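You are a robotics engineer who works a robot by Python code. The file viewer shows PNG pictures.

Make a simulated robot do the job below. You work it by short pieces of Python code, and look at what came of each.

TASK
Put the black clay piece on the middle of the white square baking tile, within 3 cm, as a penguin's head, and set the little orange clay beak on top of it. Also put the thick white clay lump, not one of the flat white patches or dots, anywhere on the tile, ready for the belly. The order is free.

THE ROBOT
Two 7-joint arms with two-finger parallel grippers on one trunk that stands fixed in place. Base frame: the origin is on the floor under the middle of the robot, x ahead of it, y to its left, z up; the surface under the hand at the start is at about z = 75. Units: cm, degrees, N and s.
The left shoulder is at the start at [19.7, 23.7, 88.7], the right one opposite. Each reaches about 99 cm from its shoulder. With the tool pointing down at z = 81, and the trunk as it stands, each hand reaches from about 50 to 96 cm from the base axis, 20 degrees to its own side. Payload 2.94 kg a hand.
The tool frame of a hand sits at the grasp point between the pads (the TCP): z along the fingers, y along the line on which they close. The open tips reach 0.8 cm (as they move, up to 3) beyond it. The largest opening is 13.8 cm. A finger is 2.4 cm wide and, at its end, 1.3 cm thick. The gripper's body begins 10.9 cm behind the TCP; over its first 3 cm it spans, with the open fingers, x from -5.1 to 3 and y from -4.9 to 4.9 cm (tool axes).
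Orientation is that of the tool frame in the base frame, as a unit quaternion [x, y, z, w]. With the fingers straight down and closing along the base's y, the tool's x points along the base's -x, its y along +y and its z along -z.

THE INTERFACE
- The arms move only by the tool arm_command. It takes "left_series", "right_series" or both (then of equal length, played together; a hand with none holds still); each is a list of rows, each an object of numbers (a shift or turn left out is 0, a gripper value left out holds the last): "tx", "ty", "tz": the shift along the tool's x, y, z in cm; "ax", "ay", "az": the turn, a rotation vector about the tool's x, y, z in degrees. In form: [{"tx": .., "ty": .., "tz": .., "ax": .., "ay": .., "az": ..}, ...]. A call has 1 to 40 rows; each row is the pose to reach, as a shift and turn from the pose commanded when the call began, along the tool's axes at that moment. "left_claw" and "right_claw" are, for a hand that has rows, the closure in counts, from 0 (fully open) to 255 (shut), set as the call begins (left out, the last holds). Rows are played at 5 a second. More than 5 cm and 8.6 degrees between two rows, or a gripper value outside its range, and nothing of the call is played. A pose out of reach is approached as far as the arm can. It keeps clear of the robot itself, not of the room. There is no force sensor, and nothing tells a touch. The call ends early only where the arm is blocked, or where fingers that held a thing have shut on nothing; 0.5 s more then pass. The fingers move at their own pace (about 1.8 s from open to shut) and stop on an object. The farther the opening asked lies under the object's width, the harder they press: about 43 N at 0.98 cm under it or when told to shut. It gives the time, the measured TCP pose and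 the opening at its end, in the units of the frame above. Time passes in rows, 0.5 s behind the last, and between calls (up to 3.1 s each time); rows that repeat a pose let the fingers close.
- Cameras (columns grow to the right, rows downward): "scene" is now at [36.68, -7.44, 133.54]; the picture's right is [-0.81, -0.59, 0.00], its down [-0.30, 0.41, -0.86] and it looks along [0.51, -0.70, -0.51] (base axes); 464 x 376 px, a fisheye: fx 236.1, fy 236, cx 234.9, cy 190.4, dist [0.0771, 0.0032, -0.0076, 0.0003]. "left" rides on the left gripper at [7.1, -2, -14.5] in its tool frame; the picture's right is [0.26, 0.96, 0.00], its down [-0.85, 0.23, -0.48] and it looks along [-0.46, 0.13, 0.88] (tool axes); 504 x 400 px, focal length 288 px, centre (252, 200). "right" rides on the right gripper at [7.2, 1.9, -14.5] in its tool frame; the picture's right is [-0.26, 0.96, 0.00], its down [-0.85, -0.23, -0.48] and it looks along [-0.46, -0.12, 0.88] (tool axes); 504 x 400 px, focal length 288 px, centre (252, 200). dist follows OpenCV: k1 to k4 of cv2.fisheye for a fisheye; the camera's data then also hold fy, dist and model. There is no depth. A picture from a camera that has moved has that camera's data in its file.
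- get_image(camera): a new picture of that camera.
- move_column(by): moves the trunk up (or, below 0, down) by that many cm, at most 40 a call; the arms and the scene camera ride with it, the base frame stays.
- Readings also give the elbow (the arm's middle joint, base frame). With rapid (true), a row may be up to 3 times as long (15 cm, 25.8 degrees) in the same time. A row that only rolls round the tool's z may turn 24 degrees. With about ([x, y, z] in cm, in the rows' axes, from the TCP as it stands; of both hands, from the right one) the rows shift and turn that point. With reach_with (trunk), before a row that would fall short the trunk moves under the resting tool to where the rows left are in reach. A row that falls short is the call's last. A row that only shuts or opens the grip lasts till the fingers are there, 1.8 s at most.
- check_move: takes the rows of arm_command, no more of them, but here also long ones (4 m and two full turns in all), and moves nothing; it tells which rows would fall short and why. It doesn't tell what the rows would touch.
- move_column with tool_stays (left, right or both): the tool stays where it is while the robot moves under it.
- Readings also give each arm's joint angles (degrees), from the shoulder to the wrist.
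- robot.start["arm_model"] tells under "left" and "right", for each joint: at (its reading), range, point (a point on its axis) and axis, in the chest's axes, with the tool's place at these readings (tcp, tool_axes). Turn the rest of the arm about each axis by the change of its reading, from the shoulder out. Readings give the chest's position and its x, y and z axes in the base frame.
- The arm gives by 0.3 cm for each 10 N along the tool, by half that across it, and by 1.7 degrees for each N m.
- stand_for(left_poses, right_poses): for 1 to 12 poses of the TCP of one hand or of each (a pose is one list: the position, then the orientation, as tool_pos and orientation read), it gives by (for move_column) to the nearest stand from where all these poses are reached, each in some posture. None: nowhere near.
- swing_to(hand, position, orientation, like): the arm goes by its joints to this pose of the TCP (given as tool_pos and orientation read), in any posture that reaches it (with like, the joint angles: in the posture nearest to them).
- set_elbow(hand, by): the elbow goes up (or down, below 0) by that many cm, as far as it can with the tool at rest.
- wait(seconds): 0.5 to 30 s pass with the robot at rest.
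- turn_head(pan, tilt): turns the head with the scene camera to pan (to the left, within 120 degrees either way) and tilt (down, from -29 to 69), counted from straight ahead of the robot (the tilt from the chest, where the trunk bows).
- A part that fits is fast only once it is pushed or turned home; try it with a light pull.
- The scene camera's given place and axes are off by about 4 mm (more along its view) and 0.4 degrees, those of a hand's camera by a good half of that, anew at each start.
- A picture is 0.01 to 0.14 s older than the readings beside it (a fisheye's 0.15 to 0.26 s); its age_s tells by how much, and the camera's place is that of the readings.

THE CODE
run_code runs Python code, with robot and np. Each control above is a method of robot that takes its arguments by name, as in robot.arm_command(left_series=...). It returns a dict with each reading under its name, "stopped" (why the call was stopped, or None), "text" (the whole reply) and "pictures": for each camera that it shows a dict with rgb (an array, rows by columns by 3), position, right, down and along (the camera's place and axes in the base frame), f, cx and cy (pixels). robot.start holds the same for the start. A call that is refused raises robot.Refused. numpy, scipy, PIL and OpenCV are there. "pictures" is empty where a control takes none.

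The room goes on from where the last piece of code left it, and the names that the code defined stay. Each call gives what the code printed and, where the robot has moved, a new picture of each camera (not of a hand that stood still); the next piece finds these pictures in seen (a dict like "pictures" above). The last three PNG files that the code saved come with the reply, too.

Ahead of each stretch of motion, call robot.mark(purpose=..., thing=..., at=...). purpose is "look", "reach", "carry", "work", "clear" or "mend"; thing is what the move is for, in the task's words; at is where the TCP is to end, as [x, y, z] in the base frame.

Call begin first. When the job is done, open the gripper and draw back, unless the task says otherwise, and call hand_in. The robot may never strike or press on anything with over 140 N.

Request:
begin()

```text
The code runs in /workdir/runs/start0.
t: 0.0
left_tool_pos: [42.69, -6.31, 100.01]
left_orientation: [-0.001, 1.0, 0.0, 0.0]
left_width: 13.81
left_joint angles: [144.5, 35.3, -54.5, 87.2, -56.4, 115.2, -81.6]
left_elbow: [50.88, 23.44, 109.48]
right_tool_pos: [35.36, -36.74, 95.76]
right_orientation: [0.0, 1.0, -0.001, 0.001]
right_width: 13.79
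right_joint angles: [90.3, 133.1, -25.0, 116.3, -41.5, 114.8, -149.3]
right_elbow: [11.61, -55.94, 104.82]
trunk travel left (down, up): [-3.7, 69.7]
chest position: [15.22, 0.0, 86.63]
chest axes: [[0.9067, 0.0001, -0.4218], [0.0, 1.0, 0.0003], [0.4218, -0.0003, 0.9067]]
head pan, tilt: [-54.1, 30.4]
at 0 s; pictures: scene, right, left
```

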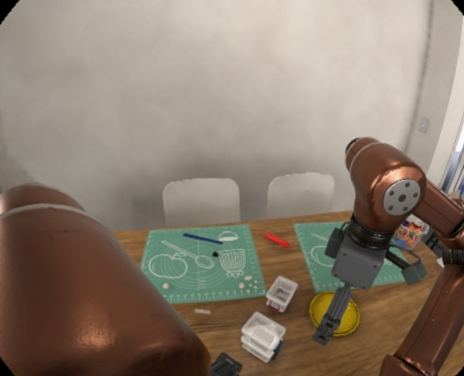

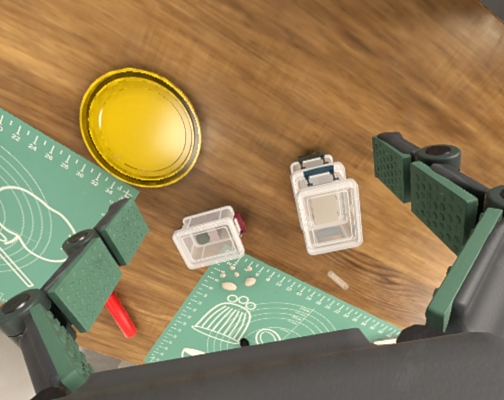

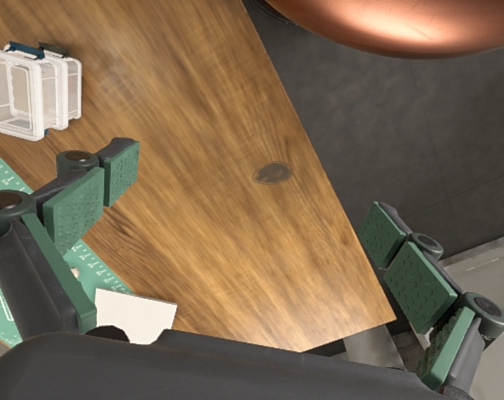

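```python
from PIL import Image
import cv2
s=robot.start
print(s.keys())
for k,p in s['pictures'].items():
    print(k,{a:b for a,b in p.items() if a!='rgb'})
    Image.fromarray(p['rgb']).resize((p['rgb'].shape[1]*3,p['rgb'].shape[0]*3),Image.LANCZOS).save(f'{k}0.png')
print(s['arm_model'])
```

```text
dict_keys(['stopped', 'text', 't', 'left_tool_pos', 'left_orientation', 'left_width', 'left_joint angles', 'left_elbow', 'right_tool_pos', 'right_orientation', 'right_width', 'right_joint angles', 'right_elbow', 'trunk travel left (down, up)', 'chest position', 'chest axes', 'head pan, tilt', 'pictures', 'arm_model'])
scene {'position': array([ 36.68,  -7.44, 133.54]), 'right': array([-8.101e-01, -5.863e-01,  2.000e-04]), 'down': array([-0.297 ,  0.4101, -0.8623]), 'along': array([ 0.5055, -0.6986, -0.5063]), 'f': 236.1, 'cx': 234.9, 'cy': 190.4, 'fy': 236.0, 'dist': array([ 0.0771,  0.0032, -0.0076,  0.0003]), 'model': 'fisheye', 'age_s': 0.212}
right {'position': array([ 28.18, -34.88, 110.37]), 'right': array([0.2625, 0.9649, 0.0015]), 'down': array([ 0.8483, -0.2315,  0.4762]), 'along': array([ 0.4599, -0.1237, -0.8793]), 'f': 288.3, 'cx': 252.0, 'cy': 200.0, 'age_s': 0.043}
left {'position': array([ 35.64,  -8.17, 114.59]), 'right': array([-0.2618,  0.9651,  0.0019]), 'down': array([0.8494, 0.2295, 0.4751]), 'along': array([ 0.4582,  0.126 , -0.8799]), 'f': 288.3, 'cx': 252.0, 'cy': 200.0, 'age_s': 0.045}
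{'left': {'at': [144.5, 35.31, -54.52, 87.24, -56.35, 115.16, -81.6], 'range': [[-66.0, 170.0], [-23.0, 147.0], [-147.0, 147.0], [2.0, 144.0], [-164.0, 164.0], [-115.0, 115.0], [-172.0, 172.0]], 'point': [[1.96, 17.52, 0.0], [3.23, 23.75, 3.78], [9.42, 24.52, 13.12], [22.84, 23.47, 35.83], [21.34, 13.92, 42.07], [8.44, -6.17, 47.1], [10.76, -6.17, 42.11]], 'axis': [[0.0, -0.9554, -0.2952], [-0.8144, -0.1713, 0.5544], [-0.5515, -0.0687, -0.8313], [0.768, -0.431, -0.4739], [0.2987, 0.8954, -0.3302], [0.8972, -0.1456, 0.417], [-0.4215, 0.0002, 0.9068]], 'slides': [False, False, False, False, False, False, False], 'tcp': [19.27, -6.17, 23.79], 'tool_axes': [[-0.9068, -0.0006, -0.4215], [-0.0004, 1.0, -0.0004], [0.4215, -0.0002, -0.9068]]}, 'right': {'at': [90.29, 133.12, -25.03, 116.33, -41.47, 114.82, -149.28], 'range': [[-66.0, 170.0], [-23.0, 147.0], [-147.0, 147.0], [2.0, 144.0], [-164.0, 164.0], [-115.0, 115.0], [-172.0, 172.0]], 'point': [[1.95, -17.46, 0.01], [4.14, -24.21, 2.11], [-0.78, -33.87, 5.07], [-11.06, -56.1, 14.9], [-5.9, -53.29, 24.8], [3.53, -36.77, 40.07], [5.85, -36.77, 35.08]], 'axis': [[-0.0003, -0.9552, 0.2958], [0.0055, -0.2958, -0.9552], [-0.4376, -0.8596, 0.2637], [-0.817, 0.5026, 0.2826], [0.5306, 0.4635, 0.7097], [-0.4628, 0.8599, -0.2156], [0.4219, -0.0003, -0.9067]], 'slides': [False, False, False, False, False, False, False], 'tcp': [14.38, -36.77, 16.76], 'tool_axes': [[-0.9067, 0.0003, -0.4219], [0.0004, 1.0, -0.0001], [0.4219, -0.0003, -0.9067]]}}
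at 0 s; pictures: scene0.png, right0.png, left0.png
```

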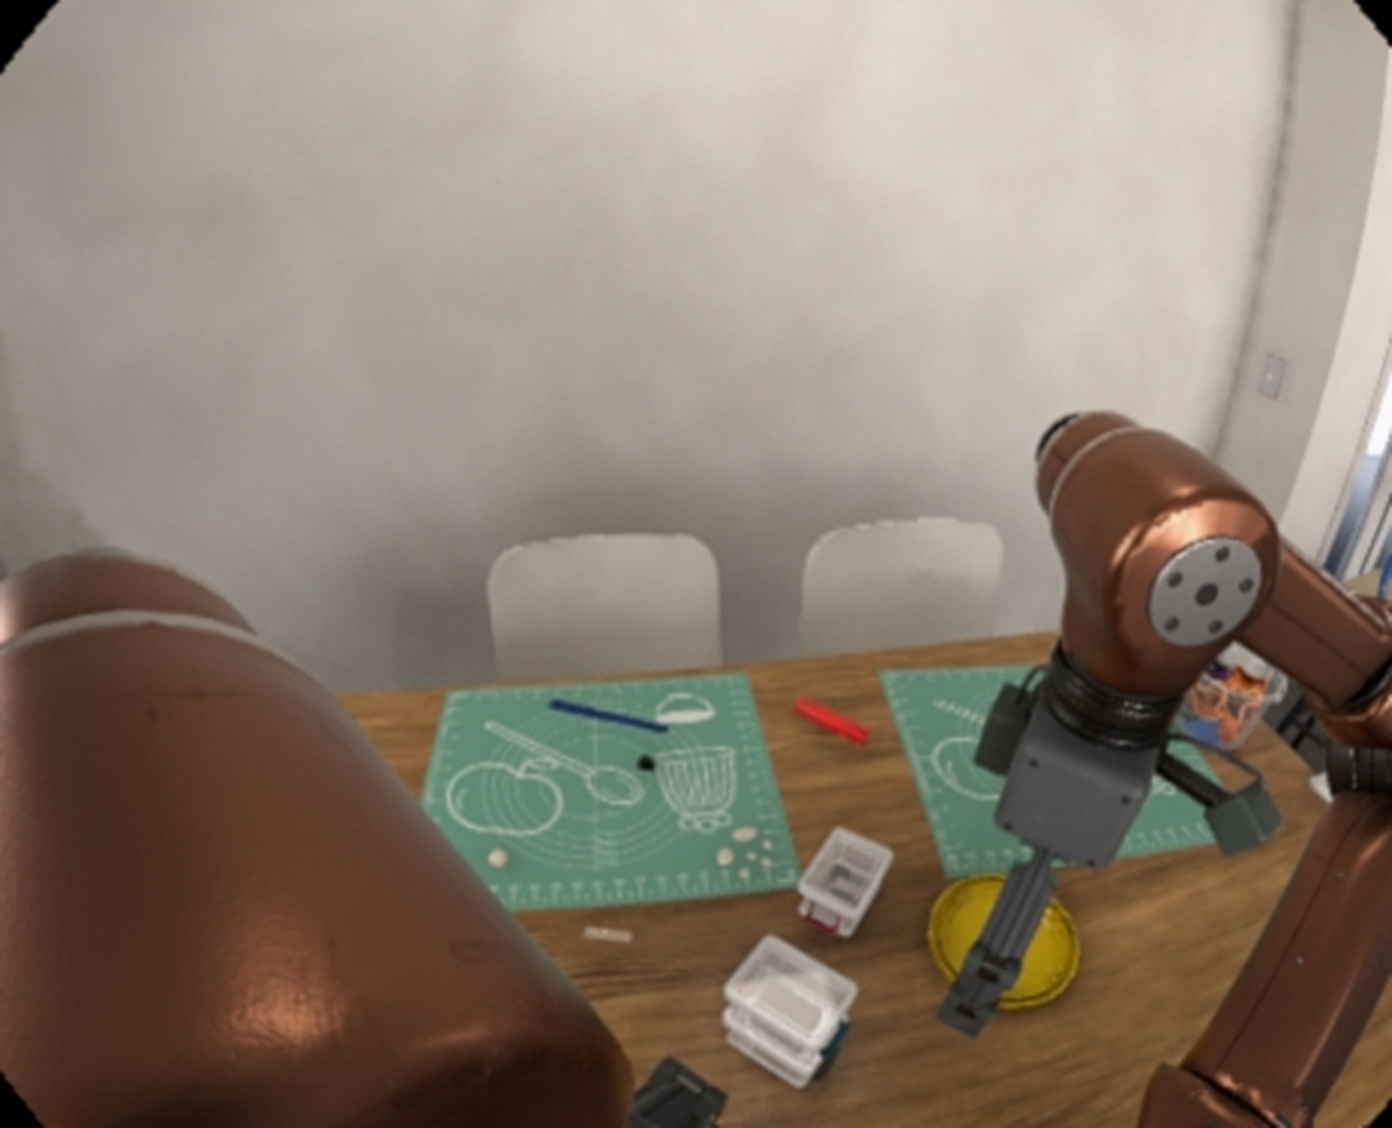

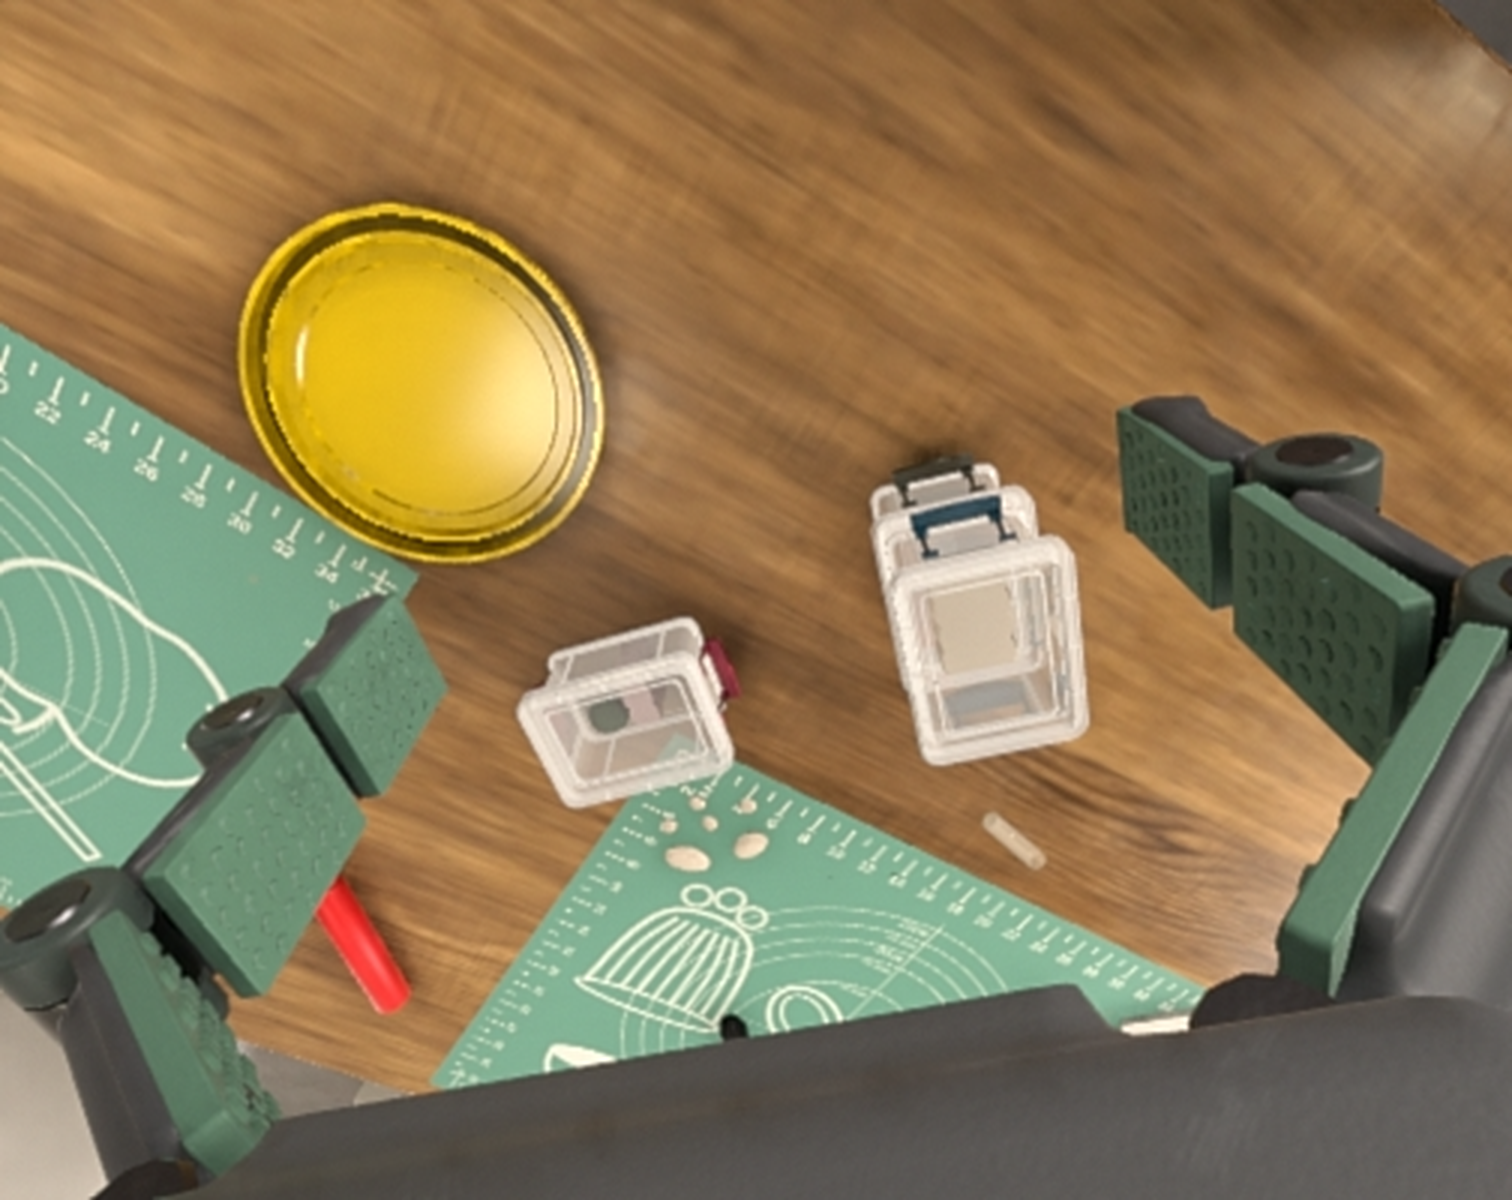

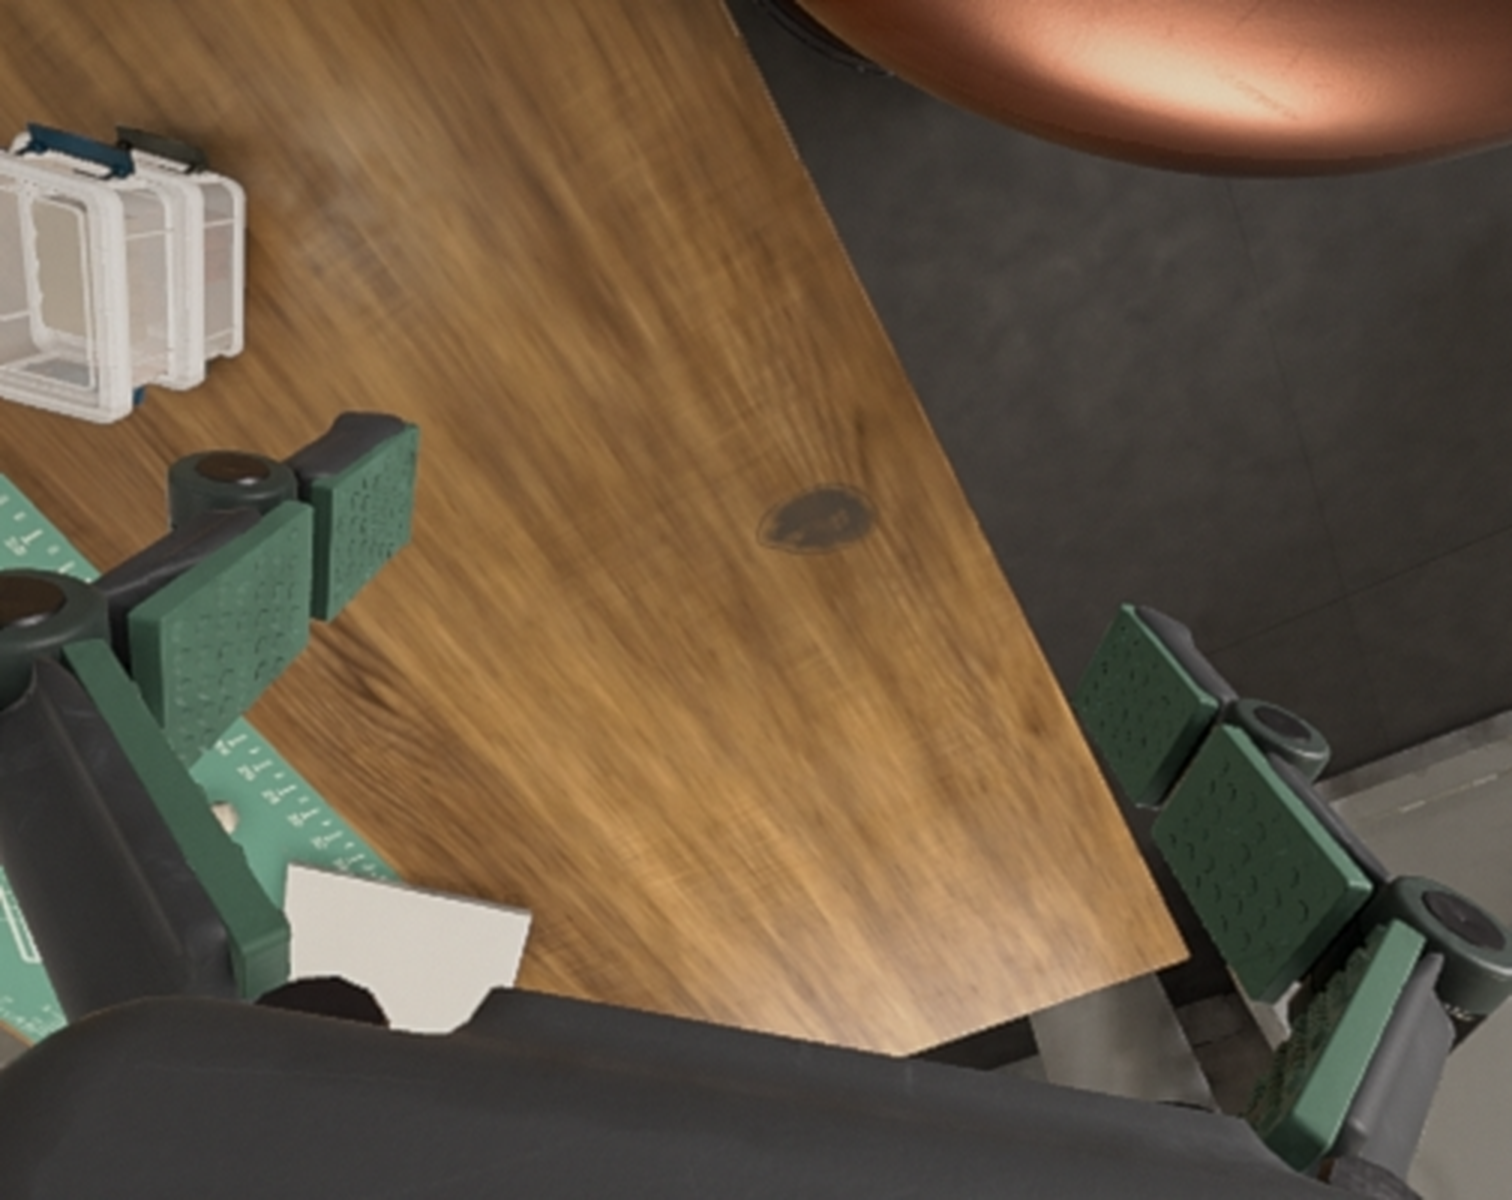

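```python
from scipy.spatial.transform import Rotation as R, Slerp
def ray(p,u,v):
    if p.get('model')=='fisheye':
        K=np.array([[p['f'],0,p['cx']],[0,p['fy'],p['cy']],[0,0,1]])
        x,y=cv2.fisheye.undistortPoints(np.array([[[u,v]]],float),K,np.array(p['dist']))[0,0]
    else:
        x,y=(u-p['cx'])/p['f'],(v-p['cy'])/p['f']
    d=p['along']+x*p['right']+y*p['down']
    return np.array(p['position']),d/np.linalg.norm(d)
def onz(p,u,v,z=75):
    o,d=ray(p,u,v); return o+d*(z-o[2])/d[2]
def proj(p,X):
    d=np.array(X,float)-p['position']; c=np.array([d@p['right'],d@p['down'],d@p['along']])
    if p.get('model')=='fisheye':
        K=np.array([[p['f'],0,p['cx']],[0,p['fy'],p['cy']],[0,0,1]])
        return cv2.fisheye.distortPoints((c[:2]/c[2]).reshape(1,1,2),K,np.array(p['dist']))[0,0]
    return np.array([p['cx']+p['f']*c[0]/c[2],p['cy']+p['f']*c[1]/c[2]])
def tri(obs):
    A=np.zeros((3,3));b=np.zeros(3);rs=[ray(*o) for o in obs]
    for o,d in rs:
        M=np.eye(3)-np.outer(d,d);A+=M;b+=M@o
    X=np.linalg.solve(A,b)
    return X,[round(float(np.linalg.norm(np.cross(X-o,d))),2) for o,d in rs]
def crop(p,box,name,k=8):
    im=Image.fromarray(p['rgb']).crop(box);im.resize((im.width*k,im.height*k),Image.BICUBIC).save(name)
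np.set_printoptions(precision=2,suppress=True)
S0,R0,L0=[s['pictures'][k] for k in('scene','right','left')]
for n,(u,v) in dict(black=(646,763),lump=(498,858),patch1=(744,833),patch2=(725,856),matNR=(797,888),matFR=(748,675),matFL=(449,691),stick=(608,935),red=(830,720)).items():
    print(n,onz(S0,u/3,v/3,75.5))
print(tri([(S0,646/3,763/3),(R0,734/3,1027/3)]))
print(tri([(S0,744/3,833/3),(R0,687/3,858/3)]))
print(tri([(S0,608/3,935/3),(R0,1014/3,840/3)]))
print(tri([(S0,498/3,858/3),(L0,220/3,818/3)]))
for u,v in[(289,866),(531,913),(1188,957),(725,0),(900,1055)]:print(onz(L0,u/3,v/3,75.5))
crop(S0,(130,215,310,330),'a.png',8)
```

```text
black [ 75.01 -49.17  75.5 ]
lump [ 78.22 -29.75  75.5 ]
patch1 [ 60.6  -47.31  75.5 ]
patch2 [ 60.51 -43.8   75.5 ]
matNR [ 52.72 -44.56  75.5 ]
matFR [ 74.41 -69.2   75.5 ]
matFL [103.49 -43.19  75.5 ]
stick [ 63.81 -30.14  75.5 ]
red [ 61.52 -67.61  75.5 ]
(array([ 74.73, -48.88,  75.95]), [0.03, 0.03])
(array([ 60.69, -47.47,  75.55]), [0.17, 0.17])
(array([ 63.81, -30.16,  75.79]), [0.17, 0.17])
(array([ 78.01, -29.42,  75.88]), [0.2, 0.2])
[ 81.43 -25.43  75.5 ]
[ 81.64 -10.49  75.5 ]
[74.45 32.06 75.5 ]
[ 31.71 -10.36  75.5 ]
[89.12 17.12 75.5 ]
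at 0 s; pictures: a.png
```

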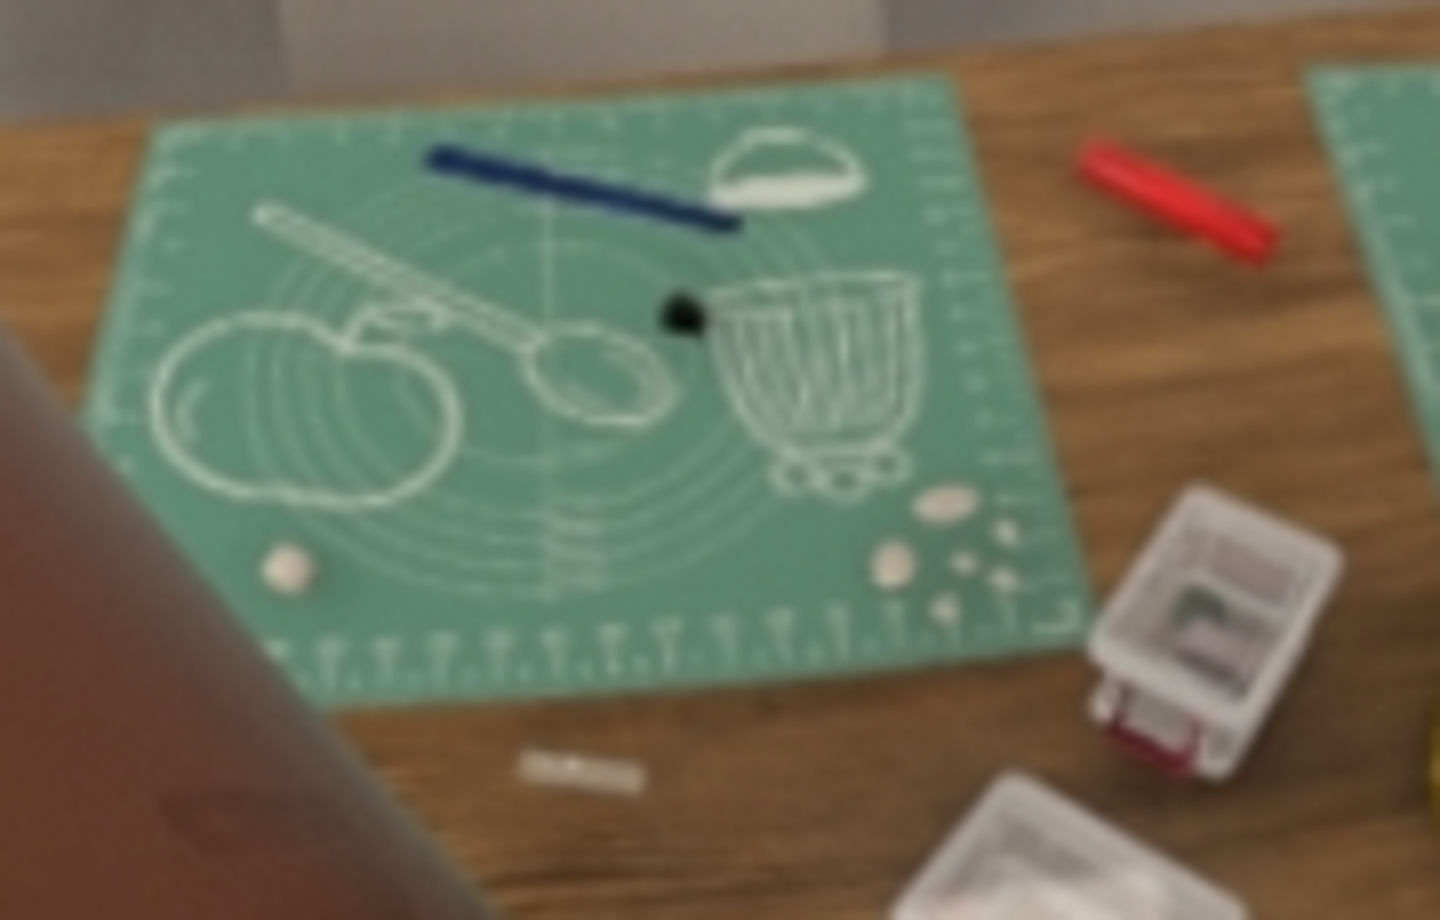

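```python
print('stack top',tri([(S0,857/3,990/3),(R0,895/3,565/3)]),tri([(S0,772/3,935/3),(R0,930/3,765/3)]),tri([(S0,722/3,990/3),(R0,1087/3,735/3),(L0,115/3,420/3)]))
def Rdown(yaw=0,tilt=0):
    return R.from_euler('z',yaw,degrees=True)*R.from_euler('y',-tilt,degrees=True)*R.from_quat([0,1,0,0])
cur={'p':np.array(s['right_tool_pos'],float),'R':R.from_quat(s['right_orientation'])}
def toolray(p,u,v,pos,q):
    o,d=ray(p,u,v);Ri=R.from_quat(q).inv();return Ri.apply(o-np.array(pos)),Ri.apply(d)
for u,v,y in[(1117,410,6.9),(1125,530,6.9),(400,595,-6.9),(447,688,-6.9)]:
    o,d=toolray(R0,u/3,v/3,s['right_tool_pos'],s['right_orientation']);print(o+d*(y-o[1])/d[1])
def rows_for(poses,c=None):
    c=c or cur;out=[]
    for p,r in poses:
        t=c['R'].inv().apply(np.array(p)-c['p']);a=(c['R'].inv()*r).as_rotvec(degrees=True)
        out.append(dict(tx=float(t[0]),ty=float(t[1]),tz=float(t[2]),ax=float(a[0]),ay=float(a[1]),az=float(a[2])))
    return out
for P in [[(64,-32,93),(78,-29.5,86),(78,-29.5,78),(78,-29.5,84),(84.5,-18,84),(84.5,-18,79),(75,-49,85),(75,-49,78),(89,-18,85),(89,-18,79)]]:
    print(robot.check_move(right_series=rows_for([(p,Rdown()) for p in P]))['text'])
print(robot.stand_for(right_poses=[[89,-18,79,0,1,0,0],[89,-18,85,0,1,0,0]]))
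```

```text
stack top (array([ 42.  , -33.69,  83.89]), [0.03, 0.03]) (array([ 49.61, -33.89,  85.04]), [0.24, 0.24]) (array([ 50.3 , -28.03,  84.36]), [0.23, 0.24, 0.19])
[1.33 6.9  0.39]
[-1.09  6.9   0.45]
[ 1.33 -6.9   0.29]
[-0.88 -6.9   0.21]
right hand would fall short: row 2, 3, 4, 5, 6, 7, 8, 9, 10 (row 2: joint 2 at its end (1 is at the shoulder); short by 5.6 cm and 0.0 degrees; another posture of the arm reaches the last pose; with reach_with the robot looks for a place from which the rows are in reach)
{'stopped': None, 'text': 'by: None', 'by': None, 'pictures': {}}
at 0 s; pictures: scene
```

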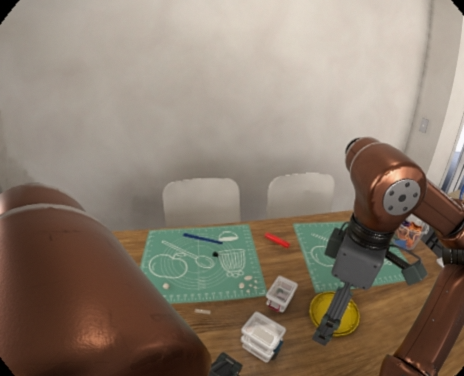

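```python
from scipy.optimize import least_squares
CP=np.array(s['chest position']);CA=np.array(s['chest axes']).T
def fk(q,h='right',pts=False):
    m=s['arm_model'][h];Rr=np.eye(3);t=np.zeros(3);P=[]
    for i in range(7):
        a=np.array(m['axis'][i]);a/=np.linalg.norm(a);p=np.array(m['point'][i])
        P.append(CP+CA@(Rr@p+t))
        Ri=R.from_rotvec(a*np.radians(q[i]-m['at'][i])).as_matrix()
        t=t+Rr@(p-Ri@p);Rr=Rr@Ri
    pos=CP+CA@(Rr@np.array(m['tcp'])+t);Rt=CA@Rr@np.array(m['tool_axes']).T
    return (pos,R.from_matrix(Rt),np.array(P)) if pts else (pos,R.from_matrix(Rt))
q0=np.array(s['right_joint angles'])
p,r,P=fk(q0,pts=True);print(p,r.as_quat(),P)
print(fk(s['left_joint angles'],'left',True)[2])
def ik(p,r,qs,h='right'):
    rg=np.array(s['arm_model'][h]['range'])
    def f(q):
        a,b=fk(q,h);return np.r_[a-p,(b*r.inv()).as_rotvec()*30,(q-qs)*0.002]
    o=least_squares(f,np.clip(qs,rg[:,0]+.1,rg[:,1]-.1),bounds=(rg[:,0],rg[:,1]));return o.x,np.linalg.norm(o.fun[:6])
for tilt in(0,10,20,30):
  for P in[(78,-29.5,78),(78,-29.5,85),(75,-49,78),(75,-49,85),(89,-18,79),(89,-18,84)]:
    q,e=ik(np.array(P),Rdown(0,tilt),q0);print(tilt,P,q.round(0),round(e,2),fk(q,pts=True)[2][3])
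for tilt in(10,15,20,25,30):
    P=[(64,-32,93),(78,-29.5,86),(78,-29.5,78),(78,-29.5,84),(84.5,-18,84),(84.5,-18,79),(75,-49,85),(75,-49,78),(88,-18,84),(88,-18,79)]
    print(tilt,robot.check_move(right_series=rows_for([(p,Rdown(0,tilt)) for p in P]))['text'])
```

```text
[ 35.35 -36.77  95.77] [-0.  1.  0.  0.] [[ 16.99 -17.46  85.81]
 [ 19.86 -24.21  86.79]
 [ 16.65 -33.87  91.54]
 [ 11.49 -56.11 104.78]
 [ 20.33 -53.3  111.59]
 [ 35.31 -36.79 121.48]
 [ 35.32 -36.78 115.98]]
[[ 17.    17.52  85.81]
 [ 19.74  23.75  88.7 ]
 [ 29.3   24.52  94.56]
 [ 51.04  23.46 109.49]
 [ 52.32  13.91 115.78]
 [ 42.75  -6.18 125.79]
 [ 42.75  -6.18 120.28]]
0 (78, -29.5, 78) [ 109.   66.  -58.   66.  -90.  108. -155.] 0.0 [ 49.64 -46.46  93.01]
0 (78, -29.5, 85) [ 117.   65.  -59.   59.  -90.  114. -158.] 0.0 [ 50.11 -44.64  96.59]
0 (75, -49, 78) [ 101.   84.  -56.   64.  -90.  106. -172.] 1.88 [ 41.27 -54.4   93.49]
0 (75, -49, 85) [ 112.   83.  -60.   61.  -90.  112. -172.] 2.8 [ 41.77 -53.24  96.67]
0 (89, -18, 79) [ 124.   37.  -71.   19.  -92.  104. -170.] 0.01 [ 56.48 -27.04  96.45]
0 (89, -18, 84) [ 129.   36.  -75.   15.  -89.  106. -172.] 0.74 [ 55.83 -25.76  99.24]
10 (78, -29.5, 78) [ 105.   72.  -53.   77.  -93.  101. -150.] 0.0 [ 47.27 -49.41  92.36]
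10 (78, -29.5, 85) [ 113.   70.  -54.   72.  -92.  107. -152.] 0.0 [ 47.92 -47.82  95.66]
10 (75, -49, 78) [  93.   88.  -47.   72.  -90.   98. -172.] 0.41 [ 38.19 -56.49  92.67]
10 (75, -49, 85) [ 105.   88.  -53.   68.  -90.  104. -172.] 1.2 [ 39.07 -55.31  95.77]
10 (89, -18, 79) [ 119.   48.  -65.   44.  -96.   97. -157.] 0.0 [ 55.34 -34.46  95.17]
10 (89, -18, 84) [ -48.  147.   86.   67.  -72.   75. -153.] 11.08 [ 44.04 -44.97 101.31]
20 (78, -29.5, 78) [ 100.   76.  -49.   88.  -97.   93. -145.] 0.0 [ 44.82 -51.92  91.69]
20 (78, -29.5, 85) [ -14.  147.   37.   76.  -50.   66. -161.] 0.0 [ 37.54 -44.03 110.63]
20 (75, -49, 78) [  85.   95.  -43.   81.  -87.   85. -170.] 0.0 [ 33.98 -58.41  93.23]
20 (75, -49, 85) [  95.   93.  -43.   75.  -89.   95. -172.] 0.0 [ 35.75 -57.34  94.69]
20 (89, -18, 79) [ 115.   54.  -61.   60. -101.   91. -149.] 0.0 [ 54.   -38.81  93.8 ]
20 (89, -18, 84) [ -48.  147.   88.   70.  -78.   70. -149.] 8.36 [ 44.05 -44.97 101.3 ]
30 (78, -29.5, 78) [  95.   80.  -45.   98. -102.   85. -141.] 0.0 [ 42.33 -54.04  91.06]
30 (78, -29.5, 85) [ 103.   80.  -45.   93.  -99.   92. -143.] 0.0 [ 43.23 -52.86  93.81]
30 (75, -49, 78) [  76.  103.  -40.   89.  -84.   69. -167.] 0.0 [ 29.46 -59.56  95.06]
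30 (75, -49, 85) [  85.  100.  -38.   85.  -85.   81. -169.] 0.0 [ 31.07 -59.01  95.39]
30 (89, -18, 79) [ 110.   58.  -57.   73. -108.   85. -142.] 0.0 [ 52.66 -42.01  92.29]
30 (89, -18, 84) [ 115.   58.  -57.   69. -106.   88. -144.] 0.0 [ 52.7  -41.04  94.97]
10 right hand would fall short: row 5, 6, 7, 8, 9, 10 (row 5: joint 2 at its end (1 is at the shoulder); short by 12.8 cm and 0.0 degrees; another posture of the arm reaches the last pose; with reach_with the robot looks for a place from which the rows are in reach)
15 right hand would fall short: row 5, 6, 7, 8, 9, 10 (row 5: joint 2 at its end (1 is at the shoulder); short by 10.4 cm and 0.0 degrees; another posture of the arm reaches the last pose; with reach_with the robot looks for a place from which the rows are in reach)
20 right hand would fall short: row 5, 6, 7, 8, 9, 10 (row 5: joint 2 at its end (1 is at the shoulder); short by 8.1 cm and 0.0 degrees; another posture of the arm reaches the last pose; with reach_with the robot looks for a place from which the rows are in reach)
25 right hand would fall short: row 5, 6, 7, 9, 10 (row 5: joint 2 at its end (1 is at the shoulder); short by 6.1 cm and 0.0 degrees; another posture of the arm reaches the last pose; with reach_with the robot looks for a place from which the rows are in reach)
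30 right hand would fall short: row 5, 6, 9, 10 (row 5: joint 2 at its end (1 is at the shoulder); short by 4.4 cm and 0.0 degrees; another posture of the arm reaches the last pose; with reach_with the robot looks for a place from which the rows are in reach)
at 0 s; pictures: scene
```

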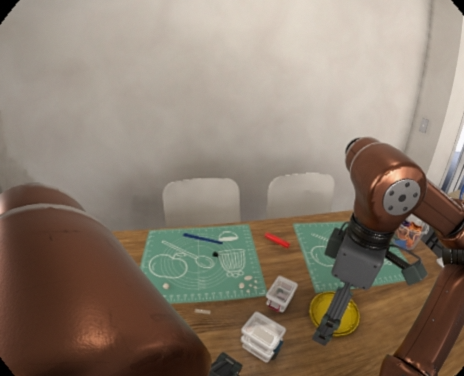

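```python
qg=np.array([105,72,-53,77,-93,101,-150.])
for yaw in(-40,-20,0,20):
  for P in[(75,-49,78),(88,-18,79)]:
    q,e=ik(np.array(P),Rdown(yaw,10),qg);print(yaw,P,q.round(0),round(e,2))
tp=np.array([72,-30.5,89.]);tr=Rdown(0,12)
q1,e=ik(tp,tr,qg);print(q1,e)
for a in np.linspace(0,1,9):
    p,r,P=fk(q0+(q1-q0)*a,pts=True);print(p,r.apply([0,0,1]),P[3])
Rs=R.from_quat(s['right_orientation'])
CAM={k:Rs.inv().apply(R0[k]-(np.array(s['right_tool_pos']) if k=='position' else 0)) for k in('position','right','down','along')}
def camat(p,r):
    d={k:r.apply(v) for k,v in CAM.items()};d['position']=d['position']+p;d.update(f=288.3,cx=252,cy=200);return d
c=camat(tp,tr)
for X in[(78,-29.5,76),(75,-49,76),(81.5,-25.4,75.5),(81.5,-10.5,75.5),(96.5,-25.4,75.5),(96.5,-10.5,75.5),(92,-30,75.5)]:print(X,proj(c,X))
```

```text
-40 (75, -49, 78) [  99.   87.  -54.   72.  -94.  101. -131.] 0.0
-40 (88, -18, 79) [ 119.   44.  -61.   43. -105.  104. -117.] 0.0
-20 (75, -49, 78) [  98.   88.  -53.   72.  -91.   98. -152.] 0.0
-20 (88, -18, 79) [ 117.   47.  -60.   47. -103.  102. -136.] 0.0
0 (75, -49, 78) [  93.   88.  -47.   72.  -90.   98. -172.] 0.41
0 (88, -18, 79) [ 116.   48.  -59.   48. -100.  100. -155.] 0.0
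20 (75, -49, 78) [  90.   91.  -45.   84.  -90.   94. -172.] 8.05
20 (88, -18, 79) [ 118.   52.  -68.   52.  -90.   94. -172.] 1.2
[ 112.61   77.29  -49.34   82.59  -88.21  110.84 -147.  ] 0.0001133142218911238
[ 35.35 -36.77  95.77] [ 0.  0. -1.] [ 11.49 -56.11 104.78]
[ 39.87 -38.07  95.48] [ 0.05  0.04 -1.  ] [ 15.39 -57.81 103.01]
[ 44.59 -38.82  94.96] [ 0.09  0.07 -0.99] [ 19.56 -58.85 101.38]
[ 49.41 -38.98  94.22] [ 0.12  0.09 -0.99] [ 23.89 -59.19  99.95]
[ 54.27 -38.51  93.32] [ 0.15  0.09 -0.98] [ 28.29 -58.85  98.77]
[ 59.05 -37.38  92.29] [ 0.16  0.09 -0.98] [ 32.66 -57.82  97.85]
[ 63.65 -35.63  91.19] [ 0.18  0.07 -0.98] [ 36.89 -56.12  97.22]
[ 68.   -33.31  90.07] [ 0.19  0.04 -0.98] [ 40.89 -53.81  96.87]
[ 72.  -30.5  89. ] [ 0.21  0.   -0.98] [ 44.56 -50.91  96.79]
(78, -29.5, 76) [269.52 155.81]
(75, -49, 76) [ 84.04 178.6 ]
(81.5, -25.4, 75.5) [311.71 170.27]
(81.5, -10.5, 75.5) [452.2  135.51]
(96.5, -25.4, 75.5) [324.77 253.22]
(96.5, -10.5, 75.5) [432.38 230.53]
(92, -30, 75.5) [287.95 239.98]
at 0 s; pictures: none, as the robot has not moved
```

```python
robot.mark(purpose='reach',thing='thick white clay lump',at=[78,-29.5,78.3])
r=robot.swing_to(hand='right',position=tp.tolist(),orientation=tr.as_quat().tolist(),like=q1.tolist())
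print(r['text'])
cur={'p':tp.copy(),'R':tr}
def grab(c='right'):return robot.get_image(camera=c)['pictures'][c]
R1=grab();crop(R1,(0,0,504,400),'a.png',3)
```

```text
t: 2.9
left_tool_pos: [42.72, -6.29, 100.03]
left_orientation: [-0.001, 1.0, 0.001, 0.0]
left_width: 13.81
left_joint angles: [144.2, 35.3, -54.6, 87.3, -56.5, 115.1, -81.7]
left_elbow: [51.04, 23.51, 109.7]
right_tool_pos: [71.96, -30.49, 88.87]
right_orientation: [-0.002, 0.995, 0.001, 0.104]
right_width: 13.79
right_joint angles: [111.1, 76.7, -47.2, 82.6, -89.1, 111.5, -147.2]
right_elbow: [44.72, -50.9, 96.38]
trunk travel left (down, up): [-3.7, 69.7]
chest position: [15.16, -0.04, 86.68]
chest axes: [[0.9077, 0.0001, -0.4197], [0.0, 1.0, 0.0002], [0.4197, -0.0002, 0.9077]]
head pan, tilt: [-54.1, 30.4]
at 3 s; pictures: scene, right, a.png
```

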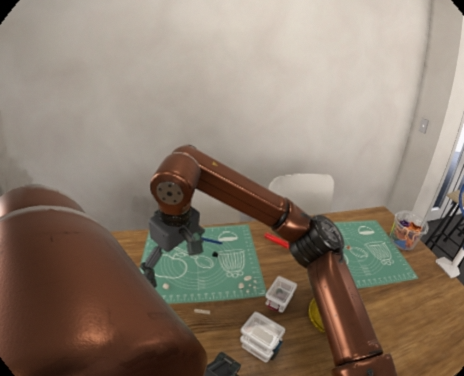

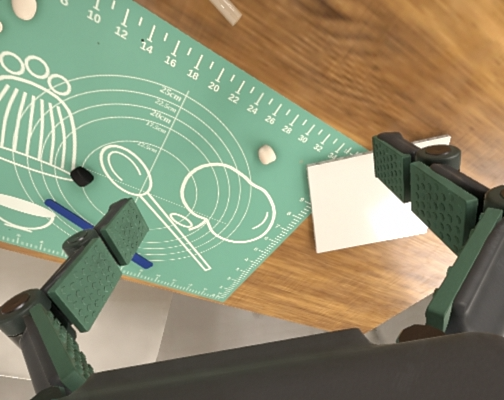

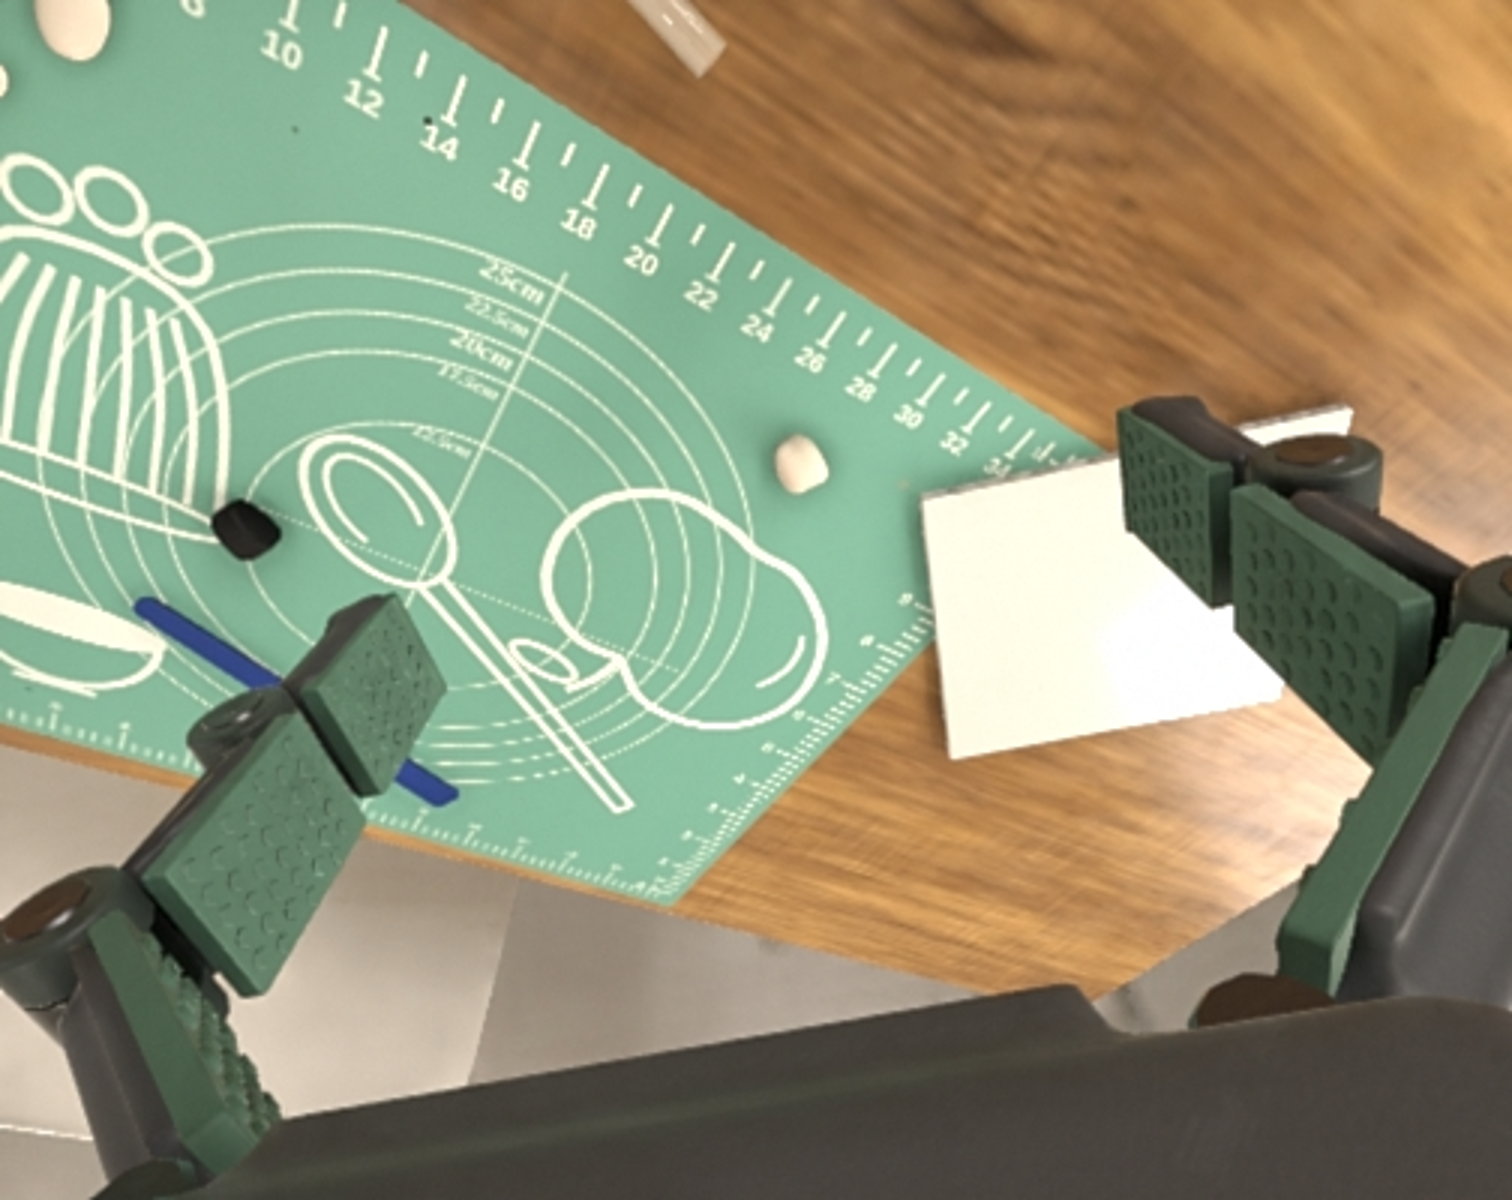

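```python
S1=grab('scene');L1=grab('left')
def orange(p):
    h=cv2.cvtColor(p['rgb'],cv2.COLOR_RGB2HSV).astype(int)
    m=((h[...,0]>3)&(h[...,0]<18)&(h[...,1]>170)&(h[...,2]>160)).astype(np.uint8)
    n,l,st,c=cv2.connectedComponentsWithStats(m)
    return [(c[i].round(0),st[i,4]) for i in range(1,n)]
for n,p in dict(S0=S0,S1=S1,R0=R0,R1=R1,L0=L0,L1=L1).items():print(n,orange(p)[:20])
crop(S1,(120,190,464,376),'a.png',5)
crop(L1,(0,0,504,400),'b.png',3)
crop(R1,(280,90,504,320),'c.png',6)
```

```text
S0 [(array([412., 226.]), np.int32(2)), (array([266., 233.]), np.int32(4)), (array([273., 235.]), np.int32(1)), (array([275., 236.]), np.int32(1)), (array([277., 237.]), np.int32(1)), (array([279., 238.]), np.int32(1)), (array([281., 239.]), np.int32(1)), (array([283., 240.]), np.int32(1)), (array([285., 241.]), np.int32(1)), (array([288., 242.]), np.int32(2))]
S1 [(array([411., 228.]), np.int32(3))]
R0 [(array([120., 302.]), np.int32(4)), (array([123., 307.]), np.int32(1)), (array([108., 309.]), np.int32(1)), (array([124., 310.]), np.int32(2)), (array([126., 312.]), np.int32(2)), (array([128., 315.]), np.int32(1)), (array([133., 327.]), np.int32(25))]
R1 []
L0 []
L1 []
at 3 s; pictures: a.png, b.png, c.png
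```

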